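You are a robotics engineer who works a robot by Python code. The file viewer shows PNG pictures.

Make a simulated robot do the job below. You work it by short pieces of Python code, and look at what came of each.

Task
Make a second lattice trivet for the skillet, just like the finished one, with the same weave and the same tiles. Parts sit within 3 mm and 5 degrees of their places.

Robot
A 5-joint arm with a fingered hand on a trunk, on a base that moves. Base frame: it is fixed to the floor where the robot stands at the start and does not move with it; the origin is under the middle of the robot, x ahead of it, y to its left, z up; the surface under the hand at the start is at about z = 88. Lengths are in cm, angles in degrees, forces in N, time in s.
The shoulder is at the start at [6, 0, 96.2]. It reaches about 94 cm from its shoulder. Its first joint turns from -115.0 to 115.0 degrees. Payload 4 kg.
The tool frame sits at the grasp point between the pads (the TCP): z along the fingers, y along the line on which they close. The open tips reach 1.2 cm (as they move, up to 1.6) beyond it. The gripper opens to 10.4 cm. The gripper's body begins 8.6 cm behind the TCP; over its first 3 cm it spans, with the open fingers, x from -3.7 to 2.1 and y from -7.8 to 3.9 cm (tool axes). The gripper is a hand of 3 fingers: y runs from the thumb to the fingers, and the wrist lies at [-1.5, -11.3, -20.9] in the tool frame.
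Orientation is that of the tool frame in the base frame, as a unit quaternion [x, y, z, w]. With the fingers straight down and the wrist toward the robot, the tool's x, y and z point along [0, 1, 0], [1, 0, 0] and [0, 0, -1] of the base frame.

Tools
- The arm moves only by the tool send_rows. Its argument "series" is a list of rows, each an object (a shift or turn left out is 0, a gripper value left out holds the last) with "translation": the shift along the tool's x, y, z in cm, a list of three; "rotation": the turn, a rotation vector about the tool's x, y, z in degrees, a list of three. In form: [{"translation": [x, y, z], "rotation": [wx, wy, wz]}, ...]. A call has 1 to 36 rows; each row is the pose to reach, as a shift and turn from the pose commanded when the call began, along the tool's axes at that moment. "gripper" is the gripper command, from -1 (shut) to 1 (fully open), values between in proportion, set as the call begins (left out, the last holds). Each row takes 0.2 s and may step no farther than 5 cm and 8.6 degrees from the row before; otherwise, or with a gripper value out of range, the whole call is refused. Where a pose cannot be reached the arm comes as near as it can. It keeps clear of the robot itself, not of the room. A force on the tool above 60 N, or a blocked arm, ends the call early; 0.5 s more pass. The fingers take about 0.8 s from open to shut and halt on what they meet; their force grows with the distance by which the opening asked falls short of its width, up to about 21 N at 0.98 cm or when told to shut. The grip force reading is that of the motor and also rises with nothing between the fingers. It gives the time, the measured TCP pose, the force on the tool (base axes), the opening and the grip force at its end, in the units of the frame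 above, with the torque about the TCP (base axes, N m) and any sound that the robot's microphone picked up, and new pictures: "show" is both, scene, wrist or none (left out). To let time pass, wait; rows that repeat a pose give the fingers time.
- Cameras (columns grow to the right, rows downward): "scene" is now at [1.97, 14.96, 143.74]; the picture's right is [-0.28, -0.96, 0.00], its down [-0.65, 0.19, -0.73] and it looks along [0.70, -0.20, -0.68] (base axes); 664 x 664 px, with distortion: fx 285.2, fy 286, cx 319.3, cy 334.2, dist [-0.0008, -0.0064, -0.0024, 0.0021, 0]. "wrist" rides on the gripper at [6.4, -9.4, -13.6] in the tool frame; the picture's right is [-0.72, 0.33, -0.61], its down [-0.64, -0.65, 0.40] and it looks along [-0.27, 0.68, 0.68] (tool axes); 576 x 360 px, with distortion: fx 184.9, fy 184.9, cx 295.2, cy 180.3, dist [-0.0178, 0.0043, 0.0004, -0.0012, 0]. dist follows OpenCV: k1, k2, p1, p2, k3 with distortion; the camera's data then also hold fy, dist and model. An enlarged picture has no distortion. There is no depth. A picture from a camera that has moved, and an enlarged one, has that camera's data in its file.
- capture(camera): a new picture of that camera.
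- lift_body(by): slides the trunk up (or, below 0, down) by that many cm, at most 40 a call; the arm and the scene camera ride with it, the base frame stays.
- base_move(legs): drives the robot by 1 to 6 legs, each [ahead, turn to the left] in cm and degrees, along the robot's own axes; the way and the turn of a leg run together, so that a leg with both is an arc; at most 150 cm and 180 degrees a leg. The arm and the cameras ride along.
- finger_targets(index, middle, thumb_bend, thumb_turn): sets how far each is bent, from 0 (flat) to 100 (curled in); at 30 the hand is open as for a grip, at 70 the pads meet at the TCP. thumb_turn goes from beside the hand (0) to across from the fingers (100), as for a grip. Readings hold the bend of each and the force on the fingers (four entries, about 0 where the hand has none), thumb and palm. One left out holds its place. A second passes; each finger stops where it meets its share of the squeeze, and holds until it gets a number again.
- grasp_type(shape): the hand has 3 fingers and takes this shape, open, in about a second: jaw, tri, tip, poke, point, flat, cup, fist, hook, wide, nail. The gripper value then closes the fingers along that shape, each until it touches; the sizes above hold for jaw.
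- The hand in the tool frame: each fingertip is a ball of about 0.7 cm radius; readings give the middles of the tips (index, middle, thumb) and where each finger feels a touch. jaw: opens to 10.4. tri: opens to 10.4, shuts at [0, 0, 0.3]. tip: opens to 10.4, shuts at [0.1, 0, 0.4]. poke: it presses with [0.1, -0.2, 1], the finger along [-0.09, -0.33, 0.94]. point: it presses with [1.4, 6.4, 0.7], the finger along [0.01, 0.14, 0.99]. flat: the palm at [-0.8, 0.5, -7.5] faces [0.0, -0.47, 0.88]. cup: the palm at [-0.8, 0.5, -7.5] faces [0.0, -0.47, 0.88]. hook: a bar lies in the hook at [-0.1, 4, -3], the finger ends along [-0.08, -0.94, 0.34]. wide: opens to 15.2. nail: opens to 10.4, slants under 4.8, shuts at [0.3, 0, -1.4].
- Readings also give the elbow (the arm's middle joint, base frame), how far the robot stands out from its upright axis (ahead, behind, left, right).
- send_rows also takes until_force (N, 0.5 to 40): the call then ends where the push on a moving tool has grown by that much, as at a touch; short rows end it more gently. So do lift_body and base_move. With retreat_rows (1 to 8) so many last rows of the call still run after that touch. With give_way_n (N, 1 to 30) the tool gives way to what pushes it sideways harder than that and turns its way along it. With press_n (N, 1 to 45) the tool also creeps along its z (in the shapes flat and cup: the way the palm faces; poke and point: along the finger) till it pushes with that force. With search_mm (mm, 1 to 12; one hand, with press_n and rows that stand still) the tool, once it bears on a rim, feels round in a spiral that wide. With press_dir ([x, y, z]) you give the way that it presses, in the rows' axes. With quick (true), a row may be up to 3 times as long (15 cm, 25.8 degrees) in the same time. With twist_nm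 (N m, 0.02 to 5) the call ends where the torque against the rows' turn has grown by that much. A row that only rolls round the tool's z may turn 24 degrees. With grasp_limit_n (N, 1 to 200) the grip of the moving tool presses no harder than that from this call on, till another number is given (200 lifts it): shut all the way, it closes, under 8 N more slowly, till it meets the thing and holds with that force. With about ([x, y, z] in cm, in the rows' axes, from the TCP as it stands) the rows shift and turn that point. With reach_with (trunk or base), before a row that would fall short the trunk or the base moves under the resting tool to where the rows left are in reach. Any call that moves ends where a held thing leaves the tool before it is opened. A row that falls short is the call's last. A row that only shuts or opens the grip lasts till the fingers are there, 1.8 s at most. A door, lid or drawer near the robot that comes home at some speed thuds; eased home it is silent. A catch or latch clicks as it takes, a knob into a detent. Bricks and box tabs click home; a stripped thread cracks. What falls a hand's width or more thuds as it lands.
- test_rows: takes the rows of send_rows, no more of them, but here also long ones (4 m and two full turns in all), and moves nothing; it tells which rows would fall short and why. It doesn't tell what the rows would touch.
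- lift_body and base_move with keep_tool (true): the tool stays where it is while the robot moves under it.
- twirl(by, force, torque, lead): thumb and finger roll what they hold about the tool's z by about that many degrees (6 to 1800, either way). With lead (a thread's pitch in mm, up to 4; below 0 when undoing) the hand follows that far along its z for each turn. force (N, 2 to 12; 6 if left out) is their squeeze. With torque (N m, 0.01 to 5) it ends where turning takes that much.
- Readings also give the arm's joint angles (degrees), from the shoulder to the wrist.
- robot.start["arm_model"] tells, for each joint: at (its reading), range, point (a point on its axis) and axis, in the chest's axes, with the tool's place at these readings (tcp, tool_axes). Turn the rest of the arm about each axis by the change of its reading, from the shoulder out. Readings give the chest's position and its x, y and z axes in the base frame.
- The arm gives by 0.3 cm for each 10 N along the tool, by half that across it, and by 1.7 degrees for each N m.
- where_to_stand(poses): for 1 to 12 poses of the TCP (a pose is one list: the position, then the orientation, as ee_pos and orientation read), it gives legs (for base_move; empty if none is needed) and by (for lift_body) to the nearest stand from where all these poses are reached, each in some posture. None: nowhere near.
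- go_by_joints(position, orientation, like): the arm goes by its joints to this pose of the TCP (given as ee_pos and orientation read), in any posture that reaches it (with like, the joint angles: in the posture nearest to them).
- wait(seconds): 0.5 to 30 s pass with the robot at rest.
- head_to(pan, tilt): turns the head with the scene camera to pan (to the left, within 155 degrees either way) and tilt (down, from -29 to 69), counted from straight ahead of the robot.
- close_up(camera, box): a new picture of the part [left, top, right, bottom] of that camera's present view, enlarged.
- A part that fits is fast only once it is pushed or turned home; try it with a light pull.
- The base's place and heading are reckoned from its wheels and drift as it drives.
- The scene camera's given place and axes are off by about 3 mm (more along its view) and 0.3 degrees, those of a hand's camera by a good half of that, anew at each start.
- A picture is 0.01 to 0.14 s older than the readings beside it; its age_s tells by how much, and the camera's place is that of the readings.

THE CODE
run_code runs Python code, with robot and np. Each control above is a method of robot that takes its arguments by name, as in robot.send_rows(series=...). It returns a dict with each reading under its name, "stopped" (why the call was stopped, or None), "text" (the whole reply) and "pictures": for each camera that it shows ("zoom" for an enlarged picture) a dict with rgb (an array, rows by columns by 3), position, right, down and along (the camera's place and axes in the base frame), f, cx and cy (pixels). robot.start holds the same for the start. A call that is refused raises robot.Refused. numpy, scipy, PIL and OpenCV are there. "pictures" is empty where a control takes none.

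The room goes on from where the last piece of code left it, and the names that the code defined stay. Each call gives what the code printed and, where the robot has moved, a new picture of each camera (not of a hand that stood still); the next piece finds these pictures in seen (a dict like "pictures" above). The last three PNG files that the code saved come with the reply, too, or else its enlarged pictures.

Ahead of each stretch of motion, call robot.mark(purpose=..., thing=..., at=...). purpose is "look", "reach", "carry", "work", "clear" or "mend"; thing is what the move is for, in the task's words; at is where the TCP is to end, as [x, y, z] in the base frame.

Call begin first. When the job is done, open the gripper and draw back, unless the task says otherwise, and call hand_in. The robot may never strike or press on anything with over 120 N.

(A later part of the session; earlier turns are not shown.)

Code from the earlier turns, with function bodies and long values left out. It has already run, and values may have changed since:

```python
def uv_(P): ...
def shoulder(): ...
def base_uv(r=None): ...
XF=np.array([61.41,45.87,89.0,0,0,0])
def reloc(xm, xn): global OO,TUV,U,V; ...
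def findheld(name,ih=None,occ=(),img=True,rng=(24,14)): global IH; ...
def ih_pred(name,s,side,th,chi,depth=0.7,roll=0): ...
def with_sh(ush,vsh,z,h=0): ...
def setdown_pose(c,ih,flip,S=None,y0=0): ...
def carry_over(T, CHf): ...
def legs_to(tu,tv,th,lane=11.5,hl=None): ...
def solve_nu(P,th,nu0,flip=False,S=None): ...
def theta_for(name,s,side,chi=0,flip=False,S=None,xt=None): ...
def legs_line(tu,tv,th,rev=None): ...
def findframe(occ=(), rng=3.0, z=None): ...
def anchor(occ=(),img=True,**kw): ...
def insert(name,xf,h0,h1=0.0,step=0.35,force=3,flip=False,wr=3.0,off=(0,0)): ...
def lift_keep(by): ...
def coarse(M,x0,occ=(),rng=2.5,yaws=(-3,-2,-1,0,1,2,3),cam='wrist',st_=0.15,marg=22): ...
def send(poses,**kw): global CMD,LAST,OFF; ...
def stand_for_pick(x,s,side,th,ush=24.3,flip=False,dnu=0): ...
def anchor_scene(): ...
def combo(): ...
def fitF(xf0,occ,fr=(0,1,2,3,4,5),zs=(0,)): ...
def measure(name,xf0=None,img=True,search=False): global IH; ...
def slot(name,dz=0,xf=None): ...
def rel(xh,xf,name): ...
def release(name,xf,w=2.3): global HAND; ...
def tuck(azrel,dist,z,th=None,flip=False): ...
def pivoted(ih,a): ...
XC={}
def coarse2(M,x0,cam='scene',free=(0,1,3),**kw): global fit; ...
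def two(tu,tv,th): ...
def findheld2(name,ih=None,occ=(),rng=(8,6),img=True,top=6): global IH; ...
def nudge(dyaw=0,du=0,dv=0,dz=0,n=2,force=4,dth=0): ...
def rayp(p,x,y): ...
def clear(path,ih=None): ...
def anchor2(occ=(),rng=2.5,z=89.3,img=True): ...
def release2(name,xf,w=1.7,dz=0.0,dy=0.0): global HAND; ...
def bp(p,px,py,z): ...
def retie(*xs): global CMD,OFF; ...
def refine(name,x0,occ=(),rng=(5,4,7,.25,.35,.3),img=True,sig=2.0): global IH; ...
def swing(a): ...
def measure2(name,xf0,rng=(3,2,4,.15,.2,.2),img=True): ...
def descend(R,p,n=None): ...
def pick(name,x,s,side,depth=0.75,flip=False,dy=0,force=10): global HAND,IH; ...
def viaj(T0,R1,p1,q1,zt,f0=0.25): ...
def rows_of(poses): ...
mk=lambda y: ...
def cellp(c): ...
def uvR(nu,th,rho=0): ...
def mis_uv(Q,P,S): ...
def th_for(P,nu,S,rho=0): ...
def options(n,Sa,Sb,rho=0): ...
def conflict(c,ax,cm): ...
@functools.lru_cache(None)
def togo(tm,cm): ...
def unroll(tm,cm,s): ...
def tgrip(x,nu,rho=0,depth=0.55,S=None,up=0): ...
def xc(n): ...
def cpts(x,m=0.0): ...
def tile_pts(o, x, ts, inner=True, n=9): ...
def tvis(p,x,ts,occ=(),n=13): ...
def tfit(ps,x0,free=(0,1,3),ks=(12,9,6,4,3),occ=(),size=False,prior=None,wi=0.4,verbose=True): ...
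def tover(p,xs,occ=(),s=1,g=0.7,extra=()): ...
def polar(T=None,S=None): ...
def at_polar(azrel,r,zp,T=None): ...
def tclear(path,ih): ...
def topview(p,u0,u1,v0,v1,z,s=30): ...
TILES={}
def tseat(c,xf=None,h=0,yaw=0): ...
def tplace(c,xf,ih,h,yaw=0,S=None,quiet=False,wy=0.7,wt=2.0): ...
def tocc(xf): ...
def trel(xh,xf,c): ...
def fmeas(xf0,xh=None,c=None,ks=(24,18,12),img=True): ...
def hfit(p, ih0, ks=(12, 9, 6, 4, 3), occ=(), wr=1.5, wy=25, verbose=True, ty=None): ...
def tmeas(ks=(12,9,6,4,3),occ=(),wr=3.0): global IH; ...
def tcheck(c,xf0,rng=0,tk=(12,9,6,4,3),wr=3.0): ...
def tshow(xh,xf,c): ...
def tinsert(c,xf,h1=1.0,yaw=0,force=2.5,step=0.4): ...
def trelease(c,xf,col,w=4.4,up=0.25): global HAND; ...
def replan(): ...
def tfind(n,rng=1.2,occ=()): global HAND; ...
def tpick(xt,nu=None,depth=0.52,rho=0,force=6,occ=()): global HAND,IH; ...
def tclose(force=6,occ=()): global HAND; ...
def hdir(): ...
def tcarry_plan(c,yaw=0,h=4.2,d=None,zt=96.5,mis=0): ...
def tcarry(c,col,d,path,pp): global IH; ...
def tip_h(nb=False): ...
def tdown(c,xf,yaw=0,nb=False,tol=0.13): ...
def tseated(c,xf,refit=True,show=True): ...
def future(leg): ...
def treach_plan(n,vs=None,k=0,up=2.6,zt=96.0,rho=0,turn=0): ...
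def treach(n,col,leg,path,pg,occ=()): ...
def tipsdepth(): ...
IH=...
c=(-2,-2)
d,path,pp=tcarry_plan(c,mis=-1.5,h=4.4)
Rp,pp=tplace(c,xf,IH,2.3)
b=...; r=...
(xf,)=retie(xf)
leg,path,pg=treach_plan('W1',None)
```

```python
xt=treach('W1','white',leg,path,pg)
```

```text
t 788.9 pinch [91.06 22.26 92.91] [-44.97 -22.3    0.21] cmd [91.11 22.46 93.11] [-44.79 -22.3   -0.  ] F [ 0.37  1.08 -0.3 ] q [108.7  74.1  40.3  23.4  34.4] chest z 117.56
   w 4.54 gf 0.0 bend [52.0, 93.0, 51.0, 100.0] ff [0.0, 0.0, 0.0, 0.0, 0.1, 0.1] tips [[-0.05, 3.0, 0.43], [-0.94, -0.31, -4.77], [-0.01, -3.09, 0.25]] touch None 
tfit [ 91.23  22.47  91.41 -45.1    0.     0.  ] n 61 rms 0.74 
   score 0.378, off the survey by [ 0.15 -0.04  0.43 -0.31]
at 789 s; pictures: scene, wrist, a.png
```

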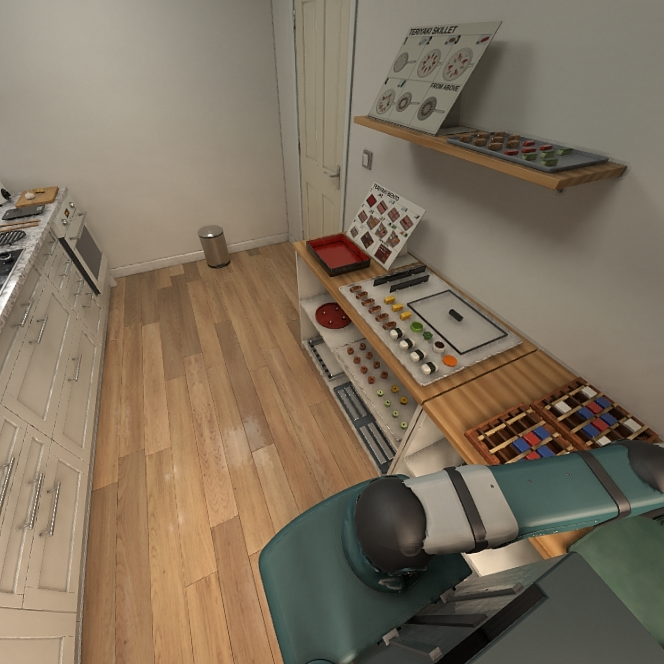

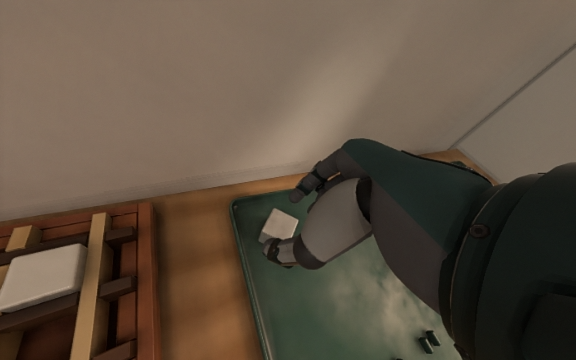

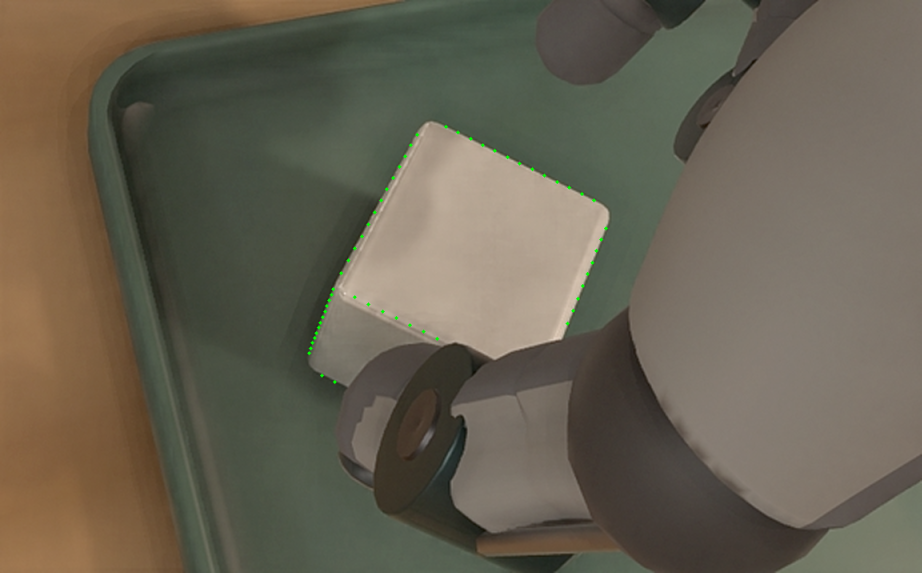

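```python
ok=tpick(xt,depth=0.6); print(ok); tipsdepth()
c=(6,6); d,path,pp=tcarry_plan(c)
```

```text
theta -22.6
tfit [ 91.16  22.5   91.39 -44.88   0.     0.  ] n 63 rms 0.35 
pinch from the top centre (closing, across, up) [ 0.07  0.02 -0.58]
t 791.8 pinch [91.12 22.32 90.71] [-45.34 -22.62   0.21] cmd [91.26 22.42 90.84] [-45.1  -22.61   0.  ] F [0.14 0.04 0.  ] q [108.7  77.4  37.4  22.8  34.9] chest z 117.56
   w 2.62 gf 6.3 bend [60.0, 96.0, 60.0, 100.0] ff [5.9, 0.0, 0.0, 0.0, 5.8, 0.1] tips [[0.0, 1.99, 0.48], [-0.87, -0.34, -5.15], [-0.09, -2.07, 0.3]] touch [[-0.01, 1.56, 0.43], None, [0.02, -1.55, 0.25]] 
in hand [ 0.14 -0.11 -0.11] turned [-0.1 -0.4 -0.6] tips off centre 0.07 rms 0.48 n 53
[ 91.15  22.47  91.31 -44.36  -0.31  -0.37]
True
tips from the top centre [array([ 2.1 ,  0.07, -0.61]), array([-1.96, -0.03, -0.45])]
misfit 0.00 -> yaw, pitch, roll [0. 0. 0.] hand [ -0.7 -23.    0.3]
drive -24.4 to shoulder [ 12.4  20.3 117.6]
0 [91.2 22.3 91.9] [-45. -23.  -0.] low 90.8(0) [109.  76.  38.  23.  35.] e0.00 
2 [91.6 26.  95.7] [-43. -23.   0.] low 94.6(0) [106.  70.  44.  24.  35.] e0.00 
4 [91.7 34.6 96.5] [-37. -23.   0.] low 95.4(0) [100.  66.  52.  20.  35.] e0.00 
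6 [90.4 43.2 96.5] [-31. -23.   0.] low 95.4(0) [94. 61. 60. 16. 35.] e0.00 
8 [87.8 51.5 96.5] [-25. -23.   0.] low 95.4(0) [88. 57. 69. 12. 35.] e0.00 
10 [83.9 59.3 96.5] [-18. -23.   0.] low 95.4(0) [82. 53. 77.  8. 35.] e0.00 
12 [78.8 66.3 96.5] [-12. -23.   0.] low 95.4(0) [75. 48. 86.  3. 35.] e0.00 
14 [72.6 72.4 96.4] [ -6. -23.   0.] low 95.3(0) [69. 44. 96. -2. 35.] e0.00 
16 [67.9 75.8 96.2] [ -1. -23.   0.] low 95.1(0) [ 64.  41. 102.  -5.  35.] e0.00 
17 [67.3 76.2 96. ] [ -1. -23.   0.] low 94.9(0) [ 64.  40. 103.  -6.  35.] e0.00 
rows 18 worst ik 0.00
[89.3 91.4 93.1 93.8 93.9 93.9 93.9 93.9 93.9 93.9 93.9 93.9 93.9 93.9 93.9 93.8 93.6 93.4]
at 792 s; pictures: scene, wrist, a.png
```

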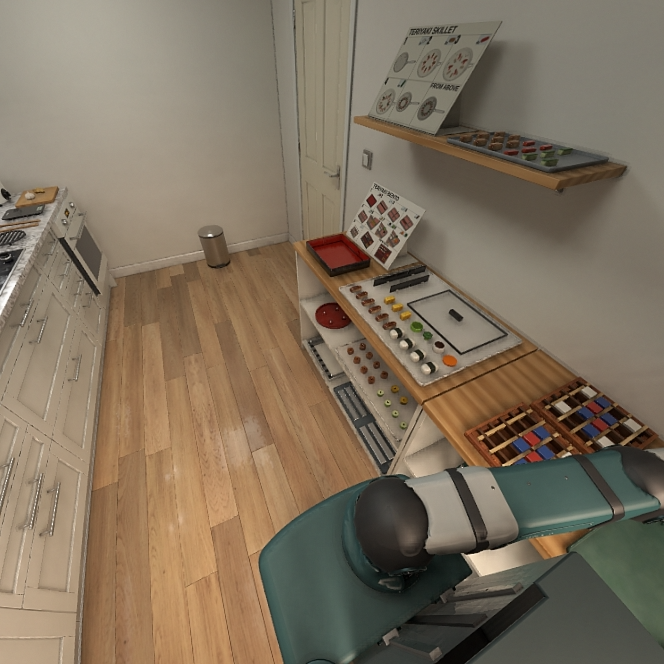

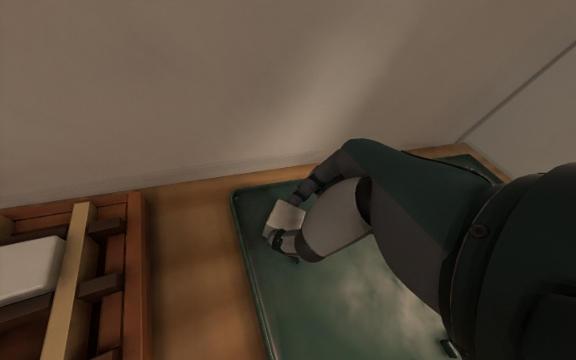

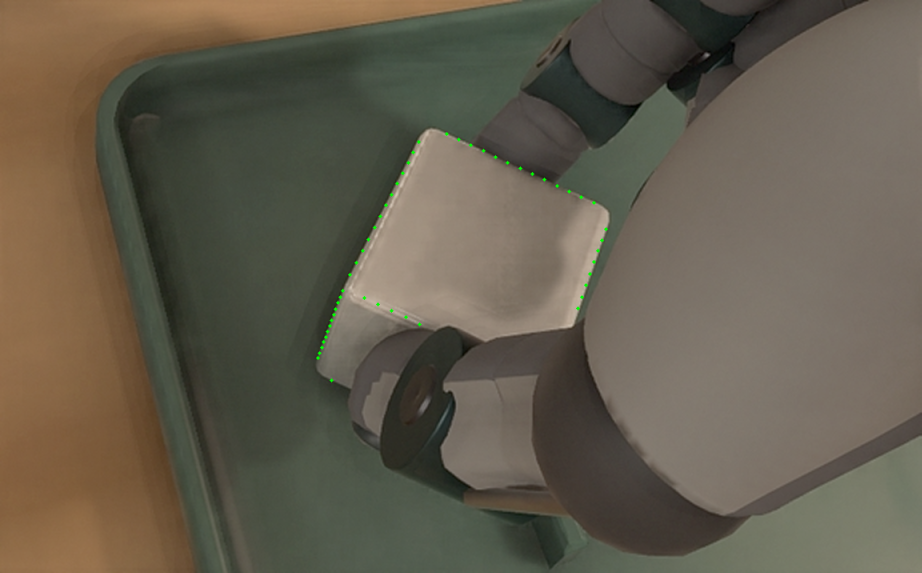

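```python
d,path,pp=tcarry_plan(c,d=18.3-uv_(shoulder())[1],h=6.6,zt=98.3)
xh,xf,b=tcarry(c,'white',d,path,pp-[0,0,2.4])
```

```text
misfit -2.02 -> yaw, pitch, roll [0.1 0.6 1.1] hand [ -0.6 -24.1   0.9]
drive -26.4 to shoulder [ 12.4  18.3 117.6]
0 [91.2 22.3 91.9] [-45. -23.  -0.] low 90.8(0) [109.  76.  38.  23.  35.] e0.00 
2 [91.5 24.9 96.5] [-43. -23.   0.] low 95.4(0) [107.  70.  43.  25.  35.] e0.00 
4 [91.9 33.1 98.4] [-38. -23.   0.] low 97.2(0) [101.  65.  50.  23.  35.] e0.00 
6 [91.1 41.6 98.4] [-32. -23.   0.] low 97.3(0) [95. 61. 57. 19. 35.] e0.00 
8 [89.  49.9 98.4] [-26. -23.   0.] low 97.3(0) [89. 57. 65. 15. 36.] e0.00 
10 [85.7 57.8 98.4] [-20. -23.   0.] low 97.3(0) [83. 53. 73. 11. 36.] e0.00 
12 [81.2 65.1 98.4] [-15. -24.   1.] low 97.3(0) [77. 49. 81.  7. 36.] e0.00 
14 [75.6 71.5 98.4] [ -8. -24.   1.] low 97.2(0) [70. 44. 90.  3. 37.] e0.00 
16 [69.6 76.5 98.4] [ -3. -24.   1.] low 97.2(0) [64. 40. 98. -1. 37.] e0.00 
18 [67.3 78.1 98.4] [ -1. -24.   1.] low 97.2(0) [ 62.  39. 101.  -2.  37.] e0.00 
rows 19 worst ik 0.00
[89.3 91.4 94.  95.3 95.8 95.8 95.8 95.8 95.8 95.8 95.8 95.8 95.8 95.8 95.8 95.8 95.8 95.8 95.8]
drive None 798.0 [14.75, 9.92, 71.4] [12.57 12.58 90.75] 
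t 798.0 pinch [67.56 52.28 98.03] [ -0.62 -24.29   0.86] cmd [67.51 52.33 98.14] [ -0.58 -24.23   0.86] F [-0.57 -0.2  -0.4 ] q [ 62.3  38.6 101.1  -2.2  37.4] chest z 117.52
   w 2.56 gf 5.6 bend [60.0, 100.0, 60.0, 100.0] ff [5.6, 0.0, 0.1, 0.1, 5.6, 0.0] tips [[0.12, 2.03, 0.46], [-0.8, -0.11, -5.95], [0.08, -2.09, 0.3]] touch [[0.11, 1.59, 0.44], None, [0.09, -1.53, 0.28]] 
in hand [ 0.19 -0.11 -0.08] turned [-0.6  0.5  0.9] tips off centre 0.08 rms 0.65 n 55
coarse 0.0282 0.03 0.37 0
fit [61.49 46.29 89.12  0.03  0.    0.  ] n 1804 rms 0.81
fit [61.48 46.28 89.09 -0.08 -0.05 -0.19] n 4094 rms 0.95
tile bottom vs seat (du,dv,h) [-0.09  0.12  6.75] yaw -0.8 top leans to u 0.4, to v -1.9
at 798 s; pictures: scene, wrist, a.png
```

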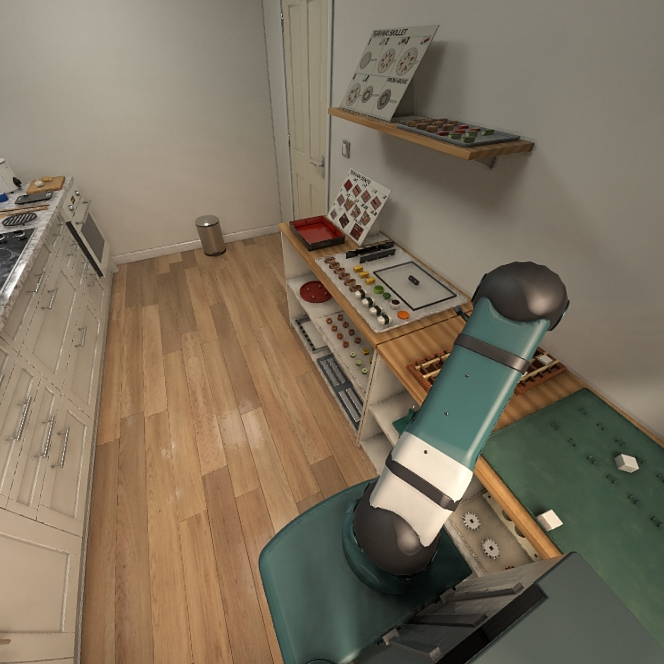

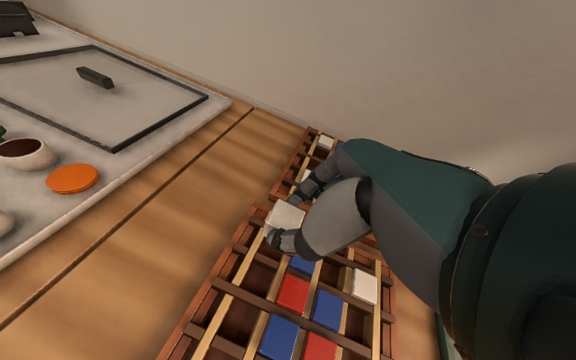

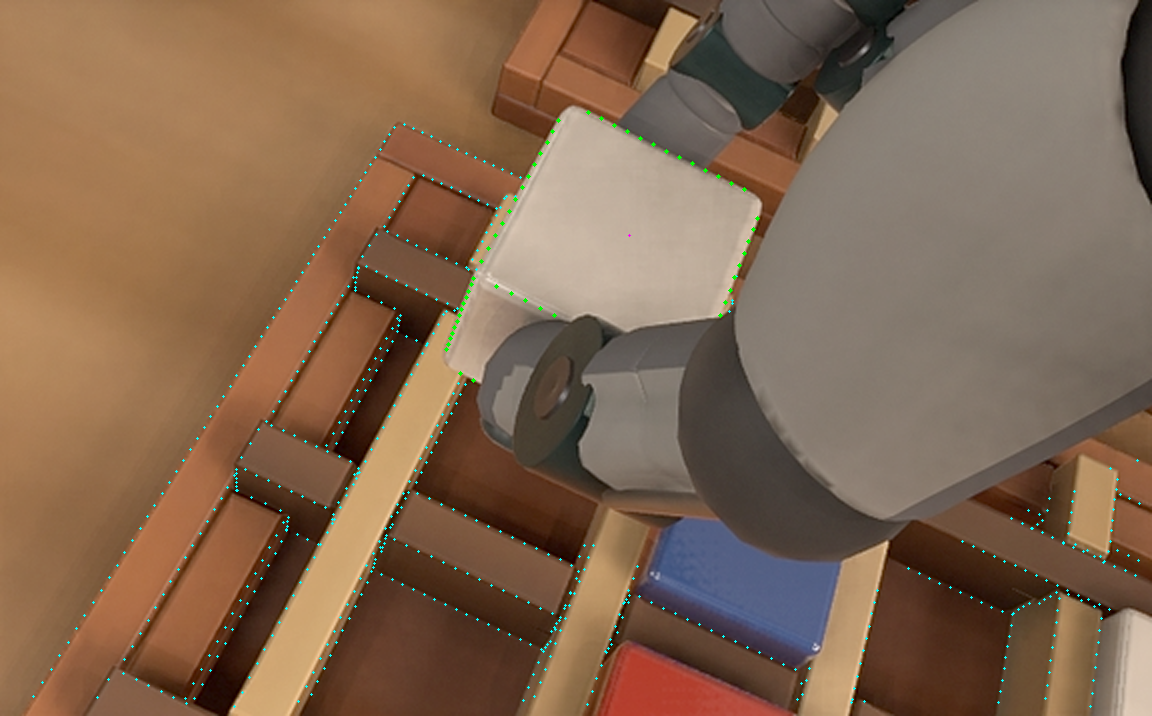

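```python
xh,xf,b,ok=tdown(c,xf); print(ok)
```

```text
misfit -1.61 -> yaw, pitch, roll [0.1 0.5 0.9] hand [  0.3 -23.2   0.9]
in hand [ 0.19 -0.11 -0.08] turned [-0.1  0.2  0.2] tips off centre 0.08 rms 0.49 n 54
fit [61.45 46.26 89.05 -0.02  0.24 -0.43] n 2625 rms 1.01
tile bottom vs seat (du,dv,h) [0.01 0.02 2.4 ] yaw -0.2 top leans to u 0.2, to v -1.3
tips meet at h 0.73
misfit -1.71 -> yaw, pitch, roll [0.1 0.5 0.9] hand [  0.7 -22.8   1.1]
t 801.8 pinch [67.61 52.24 92.13] [  0.57 -22.87   1.2 ] cmd [67.59 52.23 92.17] [  0.65 -22.76   1.14] F [ 0.57 -0.44 -0.2 ] q [62.4 46.  99.4 -7.  35.8] chest z 117.52
   w 2.56 gf 6.3 bend [60.0, 100.0, 60.0, 100.0] ff [6.1, 0.0, 0.0, 0.0, 5.6, 0.0] tips [[0.12, 2.03, 0.46], [-0.8, -0.11, -5.95], [0.08, -2.09, 0.3]] touch [[-0.02, 1.49, 0.41], None, [0.16, -1.62, 0.24]] 
in hand [ 0.19 -0.11 -0.08] turned [-0.  -0.2  0.2] tips off centre 0.08 rms 0.54 n 50
fit [61.49 46.27 89.12  0.05  0.13 -0.41] n 1953 rms 0.99
tile bottom vs seat (du,dv,h) [-0.04 -0.02  0.8 ] yaw -0.2 top leans to u 0.6, to v -0.7
True
at 802 s; pictures: scene, wrist, a.png
```

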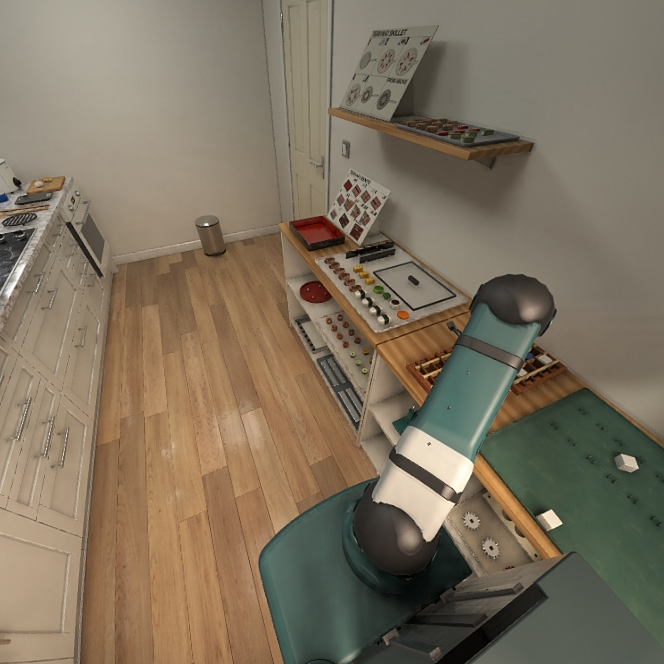

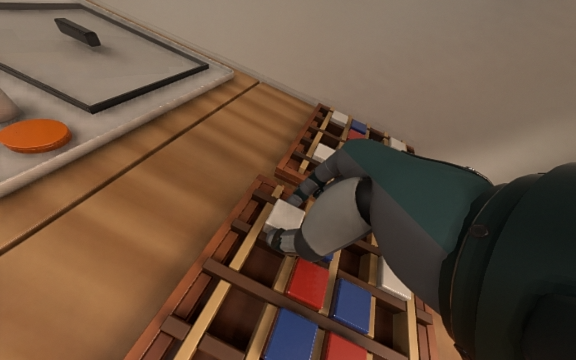

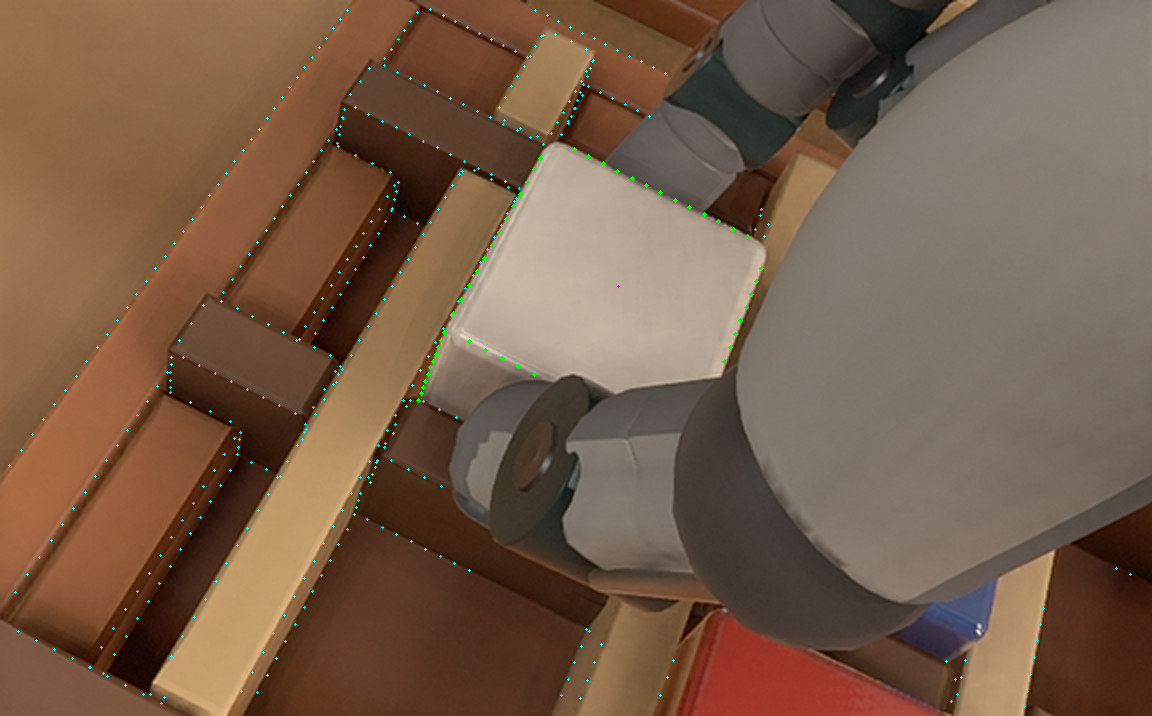

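```python
xf=trelease(c,xf,'white',w=4.5,up=0.3); TILES[c]='W1'; (xf,)=retie(xf); reloc(xf,XF); XF[2]=xf[2]; print(base_uv(),uv_(shoulder())); replan()
leg,path,pg=treach_plan('W2',None,k=-1)
```

```text
t 802.6 pinch [67.56 52.12 92.44] [  0.57 -22.87   1.2 ] cmd [67.59 52.23 92.47] [  0.65 -22.76   1.14] F [0.21 0.6  0.2 ] q [62.4 45.6 99.4 -6.7 35.8] chest z 117.52
   w 3.9 gf 0.2 bend [54.0, 99.0, 55.0, 100.0] ff [0.1, 0.0, 0.0, 0.1, 0.0, 0.0] tips [[-0.03, 2.73, 0.36], [-0.71, -0.36, -5.72], [0.0, -2.89, 0.33]] touch None 
fit [61.49 46.27 89.11  0.1   0.11 -0.5 ] n 1983 rms 1.02
tfit [67.32 52.38 91.96 -0.07  0.11 -0.5 ] n 58 rms 0.98 
tile bottom vs seat (du,dv,h) [-0.16  0.08  0.13] yaw -0.2 top leans to u 0.0, to v -0.0
[12.5  12.12 90.82] [ 12.41  18.12 117.53]
W2 (-6, 6) pick at [12. 18.] place at [12. 18.] [-44.3, 0.0, -28.4, -3.2, 54.0, 39.0, -12.0, 35.0] 
W4 (-6, -6) pick at [12. 18.] place at [12. 48.] [-6.0, 0.0, 8.3, 0.8, 30.0, 32.0, -17.0, -12.0] 
theta -28.2 drive 0.0 to shoulder [ 12.4  18.1 117.5]
0 [67.5 51.7 93.5] [  1. -23.   1.] low 92.4(0) [ 62.  45. 100.  -6.  36.] e0.00 
3 [72.5 44.5 96. ] [ -8. -24.   1.] low 94.9(0) [70. 43. 98. -3. 37.] e0.00 
6 [77.9 33.  96. ] [-20. -25.   1.] low 94.9(0) [81. 45. 95. -3. 38.] e0.00 
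9 [81.  20.7 96. ] [-32. -27.   0.] low 94.9(0) [92. 46. 92. -3. 40.] e0.00 
12 [81.7  8.8 95. ] [-42. -28.   0.] low 93.9(0) [101.  49.  90.  -4.  41.] e0.00 
14 [81.6  6.7 93.4] [-44. -28.  -0.] low 92.3(0) [103.  51.  89.  -5.  42.] e0.00 
rows 15 worst ik 0.00
at 803 s; pictures: scene, wrist, a.png
```

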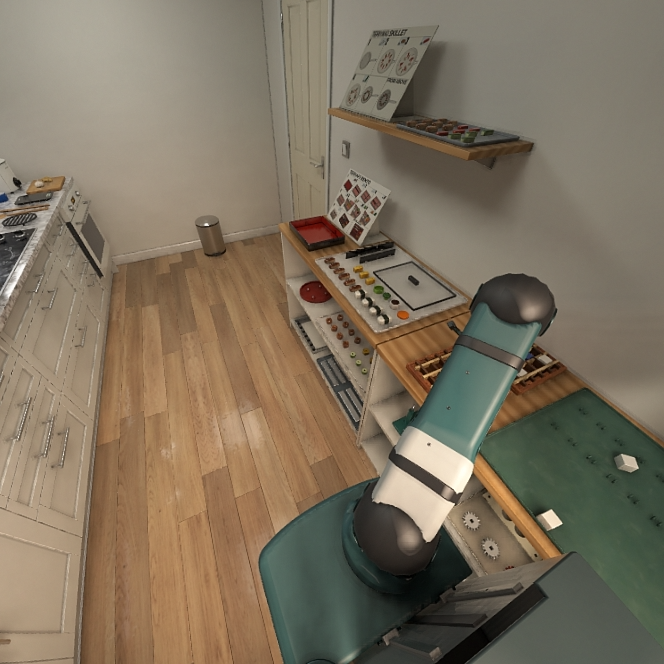

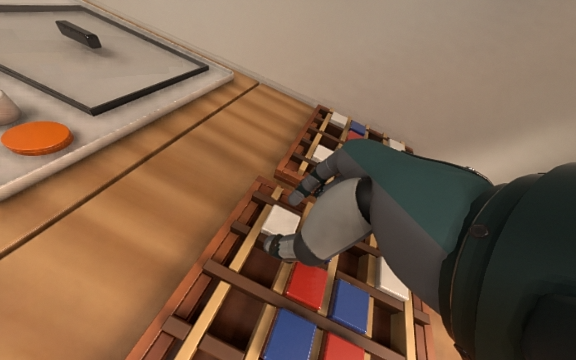

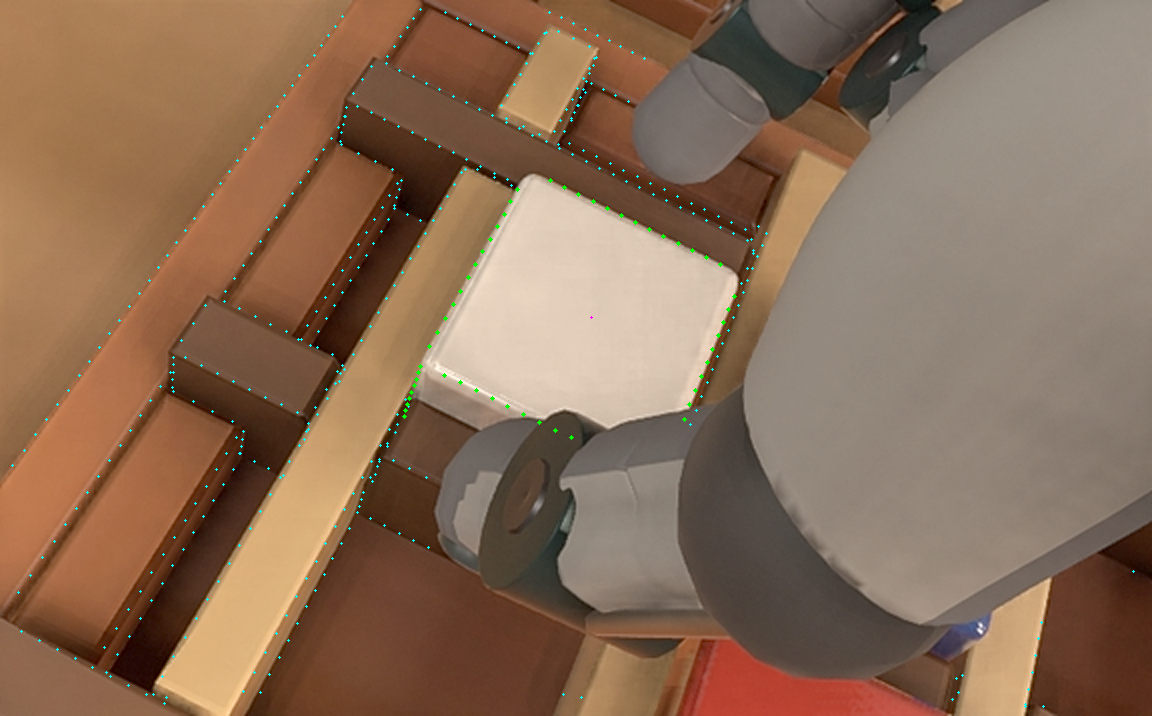

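```python
XC['W2'][3]-=90
xt=treach('W2','white',leg,path,pg)
```

```text
t 805.9 pinch [81.58  6.99 93.14] [-44.11 -28.     0.16] cmd [81.72  6.79 93.11] [-44.35 -28.22  -0.  ] F [0.18 0.38 0.2 ] q [102.9  51.   89.1  -5.2  41.7] chest z 117.6
   w 4.53 gf 0.1 bend [52.0, 93.0, 53.0, 100.0] ff [0.1, 0.0, 0.1, 0.1, 0.0, 0.0] tips [[0.03, 3.03, 0.38], [-0.92, -0.37, -4.78], [-0.02, -3.1, 0.31]] touch None 
tfit [ 81.8    6.68  91.2  -45.54   0.     0.  ] n 56 rms 0.40 
   score 0.391, off the survey by [ 0.1  -0.15  0.22 -1.19]
at 806 s; pictures: scene, wrist, a.png
```

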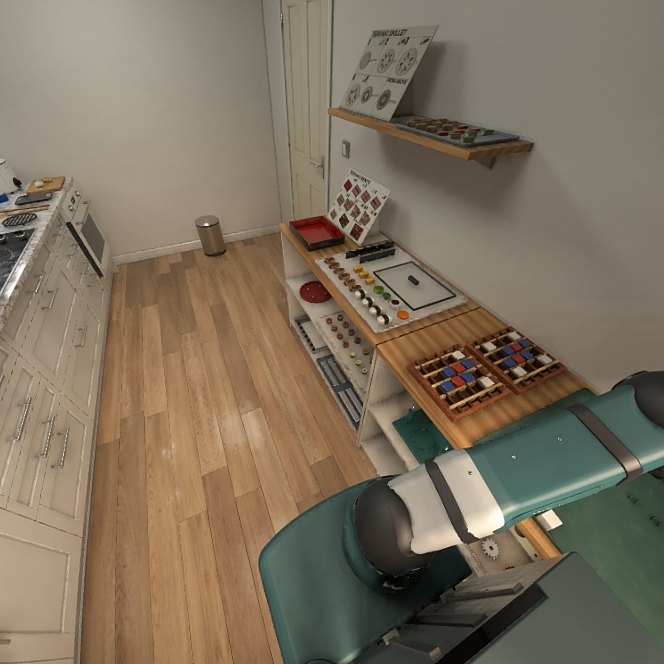

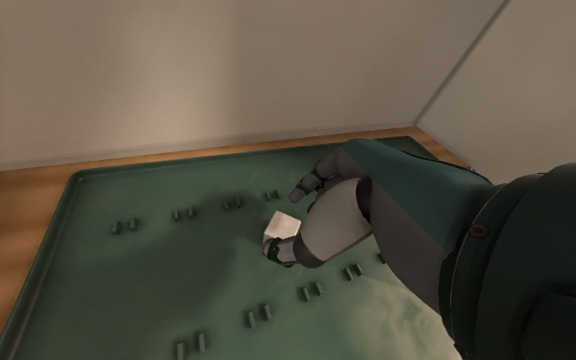

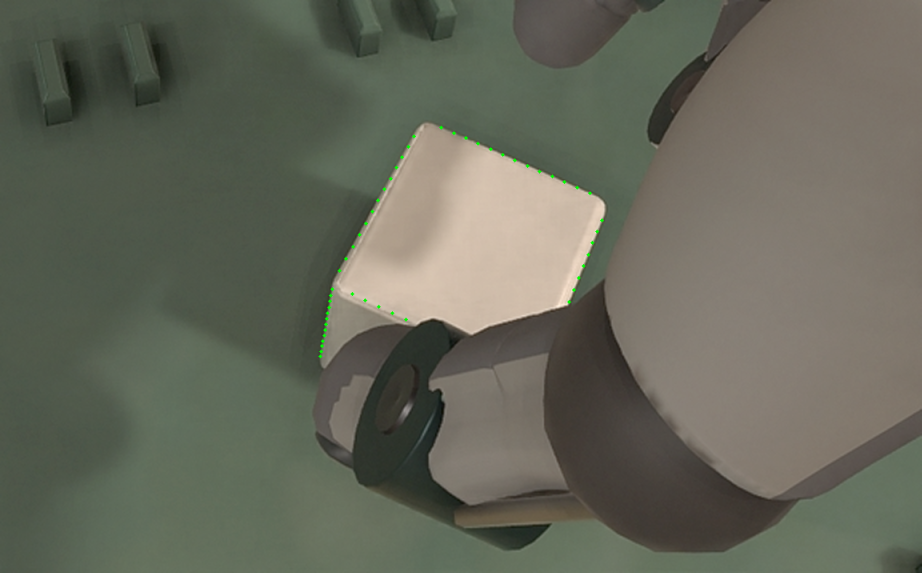

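```python
ok=tpick(xt,depth=0.6); print(ok); tipsdepth()
if ok:
    c=(-6,6); d,path,pp=tcarry_plan(c,d=0,h=3.7)
    xh,xf,b=tcarry(c,'white',d,path,pp+[0,0,0.4])
```

```text
theta -29.5
tfit [ 81.69   6.93  91.18 -45.77   0.     0.  ] n 70 rms 0.35 
pinch from the top centre (closing, across, up) [ 0.25 -0.09 -0.58]
t 808.9 pinch [81.75  6.57 90.66] [-45.32 -29.2   -0.05] cmd [81.82  6.64 90.63] [-45.54 -29.5    0.  ] F [-0.18  0.11  0.16] q [103.2  54.2  88.2  -8.2  42.8] chest z 117.6
   w 2.74 gf 6.6 bend [60.0, 96.0, 59.0, 100.0] ff [5.0, 0.0, 0.0, 0.0, 5.0, 0.0] tips [[-0.03, 2.03, 0.38], [-0.94, -0.29, -5.18], [0.01, -2.11, 0.33]] touch [[0.11, 1.49, 0.42], None, [0.0, -1.5, 0.3]] 
in hand [ 0.33 -0.12  0.02] turned [ 0.2  0.2 -0.2] tips off centre 0.08 rms 0.44 n 56
[ 81.83   6.81  91.08 -45.48   0.08   0.22]
True
tips from the top centre [array([ 2.15, -0.14, -0.49]), array([-1.99, -0.13, -0.43])]
misfit -1.74 -> yaw, pitch, roll [0.1 0.6 0.9] hand [  0.1 -30.2   0.5]
drive 0.0 to shoulder [ 12.4  18.1 117.6]
0 [81.7  6.5 91.7] [-46. -29.  -0.] low 90.6(0) [103.  54.  88.  -8.  43.] e0.00 
2 [81.4 10.1 95.7] [-43. -30.   0.] low 94.7(0) [100.  48.  92.  -5.  43.] e0.00 
4 [79.8 18.7 96.5] [-36. -30.   0.] low 95.4(0) [93. 44. 97. -7. 43.] e0.00 
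6 [76.9 27.  96.5] [-29. -30.   0.] low 95.4(0) [ 86.  42. 103. -10.  44.] e0.00 
8 [72.7 34.8 96.5] [-21. -30.   0.] low 95.4(0) [ 79.  39. 108. -13.  44.] e0.00 
10 [67.4 41.8 96.5] [-14. -30.   0.] low 95.4(0) [ 71.  36. 114. -16.  44.] e0.00 
12 [61.  47.8 96.4] [ -6. -30.   0.] low 95.3(0) [ 63.  33. 120. -19.  44.] e0.00 
14 [56.1 51.2 95.8] [ -0. -30.   1.] low 94.7(0) [ 57.  32. 124. -22.  44.] e0.00 
15 [55.6 51.5 95.4] [  0. -30.   1.] low 94.3(0) [ 57.  33. 125. -23.  44.] e0.00 
rows 16 worst ik 0.00
[89.1 91.3 93.2 93.9 93.9 93.9 93.9 93.9 93.9 93.9 93.9 93.9 93.8 93.6 93.2 92.8]
t 812.5 pinch [55.44 51.53 95.04] [  0.08 -29.98   0.76] cmd [55.55 51.71 95.12] [  0.06 -30.15   0.51] F [ 0.07 -0.19  0.  ] q [ 56.8  32.5 124.7 -22.7  44.3] chest z 117.6
   w 2.7 gf 6.0 bend [60.0, 100.0, 59.0, 100.0] ff [4.9, 0.0, 0.1, 0.1, 5.0, 0.0] tips [[-0.03, 2.03, 0.38], [-0.79, -0.33, -5.74], [0.01, -2.11, 0.33]] touch [[-0.01, 1.56, 0.37], None, [0.0, -1.52, 0.32]] 
in hand [ 0.33 -0.09  0.07] turned [ 0.2 -0.6  0.1] tips off centre 0.05 rms 0.48 n 71
coarse 0.0264 -0.02 0.15 0
fit [61.43 46.03 89.18  0.04  0.    0.  ] n 1737 rms 0.65
fit [61.46 45.99 89.18  0.05 -0.56  0.03] n 2162 rms 0.97
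tile bottom vs seat (du,dv,h) [ 0.   -0.12  3.62] yaw 0.1 top leans to u 1.4, to v -0.2
at 812 s; pictures: scene, wrist, a.png
```

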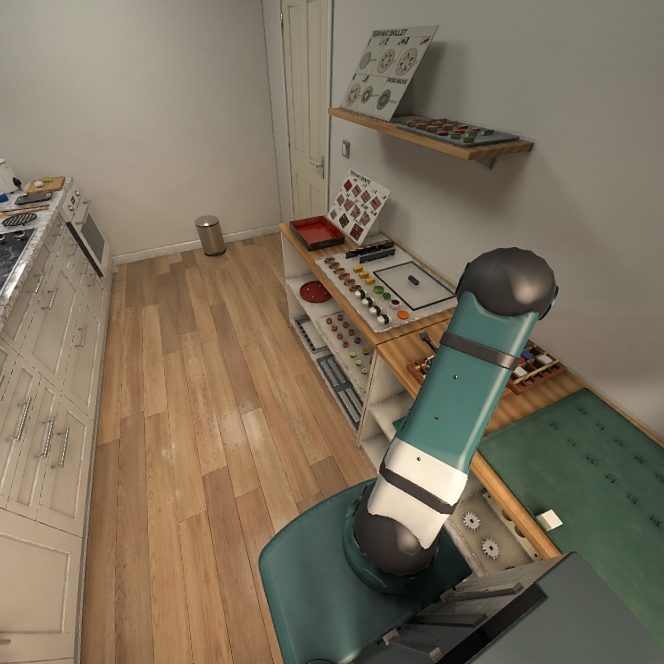

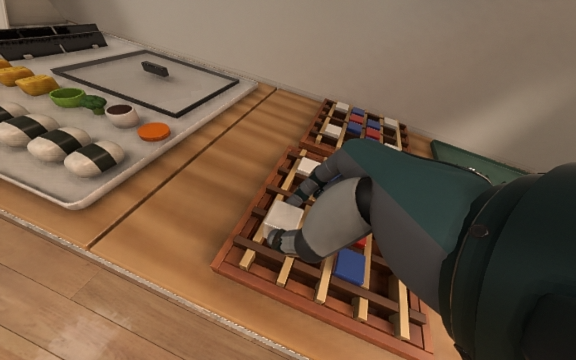

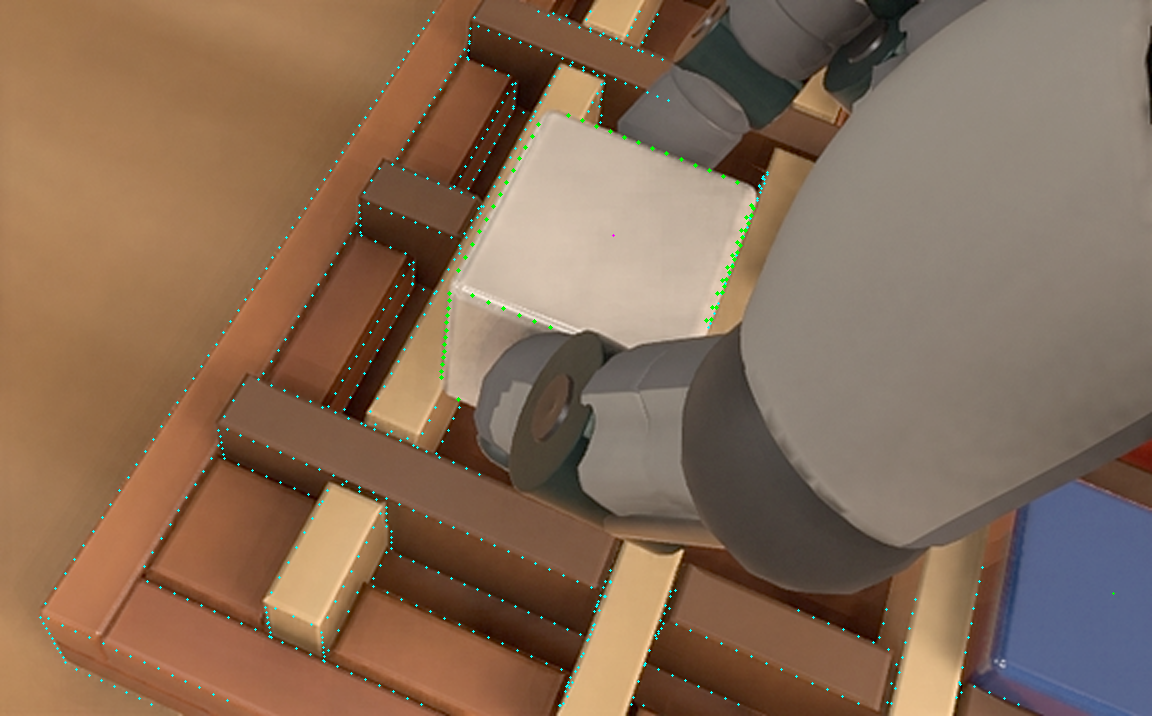

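```python
xh,xf,b,ok=tdown(c,xf); print(ok)
```

```text
misfit -1.70 -> yaw, pitch, roll [0.1 0.6 0.9] hand [  0.1 -30.8  -0.3]
in hand [ 0.34 -0.1   0.05] turned [-0.  -0.3  0.2] tips off centre 0.07 rms 0.48 n 71
fit [61.4  45.97 89.11  0.14 -0.44 -0.26] n 1960 rms 0.99
tile bottom vs seat (du,dv,h) [0.04 0.02 2.42] yaw -0.2 top leans to u 0.5, to v -0.9
tips meet at h 0.64
misfit -1.20 -> yaw, pitch, roll [0.1 0.4 0.6] hand [  0.4 -30.5  -0.4]
t 815.0 pinch [55.43 51.92 92.17] [  0.53 -30.53  -0.63] cmd [55.49 51.8  92.18] [  0.39 -30.53  -0.45] F [-1.09 -1.12  0.7 ] q [ 56.6  37.6 124.3 -28.9  43.9] chest z 117.6
   w 2.7 gf 6.0 bend [60.0, 100.0, 59.0, 100.0] ff [4.9, 0.0, 0.0, 0.0, 6.0, 0.0] tips [[-0.03, 2.03, 0.38], [-0.79, -0.33, -5.74], [0.01, -2.11, 0.33]] touch [[0.0, 1.5, 0.37], None, [-0.06, -1.65, 0.45]] 
in hand [ 0.34 -0.09  0.07] turned [-0.  -0.4  0.3] tips off centre 0.06 rms 0.41 n 67
fit [61.36 45.86 89.06 -0.06 -0.11 -0.21] n 1789 rms 1.06
tile bottom vs seat (du,dv,h) [0.02 0.07 0.78] yaw 0.0 top leans to u 0.2, to v -0.2
True
at 815 s; pictures: scene, wrist, a.png
```

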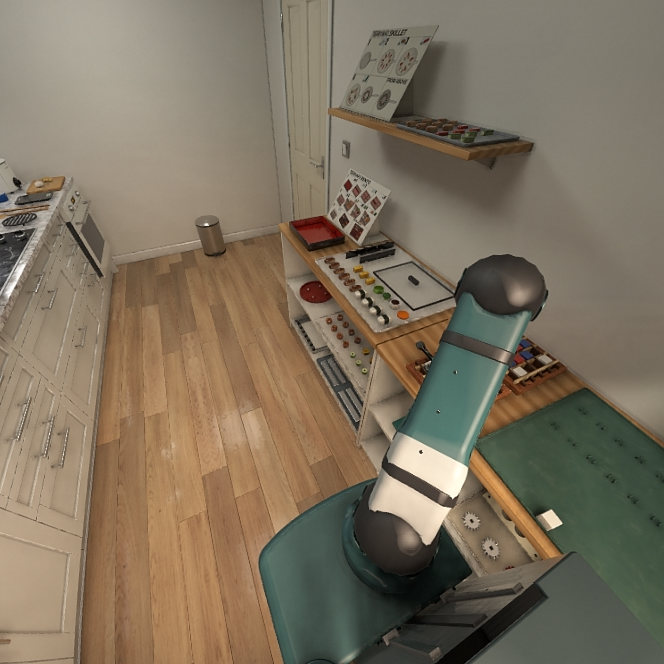

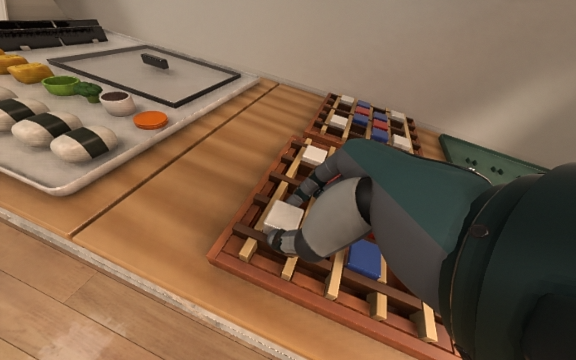

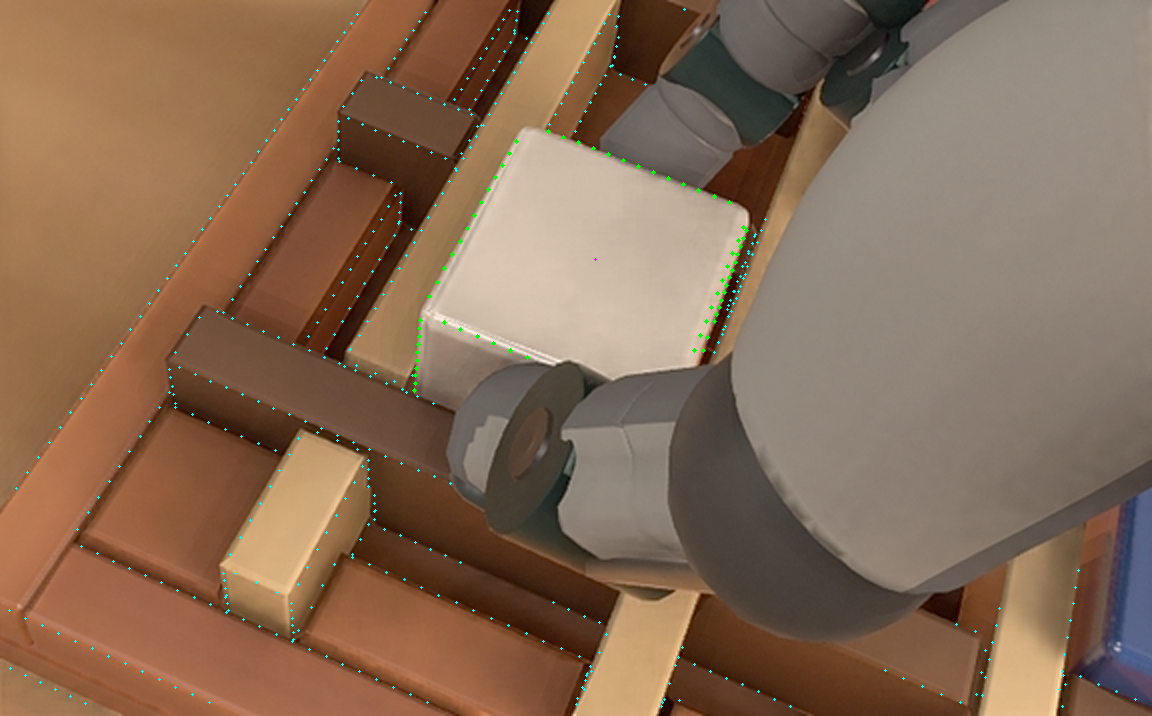

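```python
xf=trelease(c,xf,'white',w=4.5,up=0.35); TILES[c]='W2'; (xf,)=retie(xf); reloc(xf,XF); XF[2]=xf[2]; print(base_uv(),uv_(shoulder()))
leg,path,pg=treach_plan('W4',None); print(robot.test_rows(series=rows_of(path+[(path[-1][0],path[-1][1]-[0,0,2.6])]))['text'][:200])
```

```text
t 815.9 pinch [55.48 51.84 92.57] [  0.53 -30.53  -0.63] cmd [55.49 51.8  92.53] [  0.39 -30.53  -0.45] F [ 0.13 -0.38 -0.3 ] q [ 56.6  37.  124.4 -28.4  43.9] chest z 117.6
   w 4.09 gf 0.1 bend [53.0, 98.0, 55.0, 100.0] ff [0.0, 0.0, 0.0, 0.1, 0.0, 0.1] tips [[-0.03, 2.93, 0.38], [-0.8, -0.37, -5.56], [-0.01, -2.91, 0.25]] touch None 
fit [61.35 45.85 89.06 -0.06 -0.1  -0.25] n 1774 rms 1.07
tfit [55.3  51.79 91.95  0.11 -0.1  -0.25] n 60 rms 0.46 
tile bottom vs seat (du,dv,h) [-0.05 -0.08  0.15] yaw 0.2 top leans to u -0.0, to v -0.0
[12.49 12.2  90.68] [ 12.42  18.19 117.61]
theta 8.5 drive 0.0 to shoulder [ 12.4  18.2 117.6]
0 [55.5 51.6 93.7] [  0. -30.  -1.] low 92.6(1) [ 57.  36. 125. -27.  44.] e0.00 
3 [58.4 42.5 96. ] [ -1. -23.  -3.] low 94.8(1) [ 66.  29. 129. -23.  33.] e0.00 
6 [59.5 29.2 96. ] [ -3. -11.  -4.] low 94.8(1) [ 80.  25. 133. -21.  17.] e0.00 
9 [56.8 16.1 96. ] [-5. -0. -3.] low 94.8(1) [ 95.  21. 138. -19.   0.] e0.00 
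12 [52.1  6.9 94.2] [-6.  8. -0.] low 93.0(0) [107.  21. 142. -21. -14.] e0.00 
13 [52.   6.7 93.5] [-6.  8.  0.] low 92.3(0) [108.  23. 142. -22. -14.] e0.00 
rows 14 worst ik 0.00
every row is in reach
fingertips at the last pose, as now bent (base frame): [[52.6, -9.4, 90.4], [49.7, -8.0, 96.3], [47.4, -7.0, 90.6]]
at 816 s; pictures: scene, wrist, a.png
```

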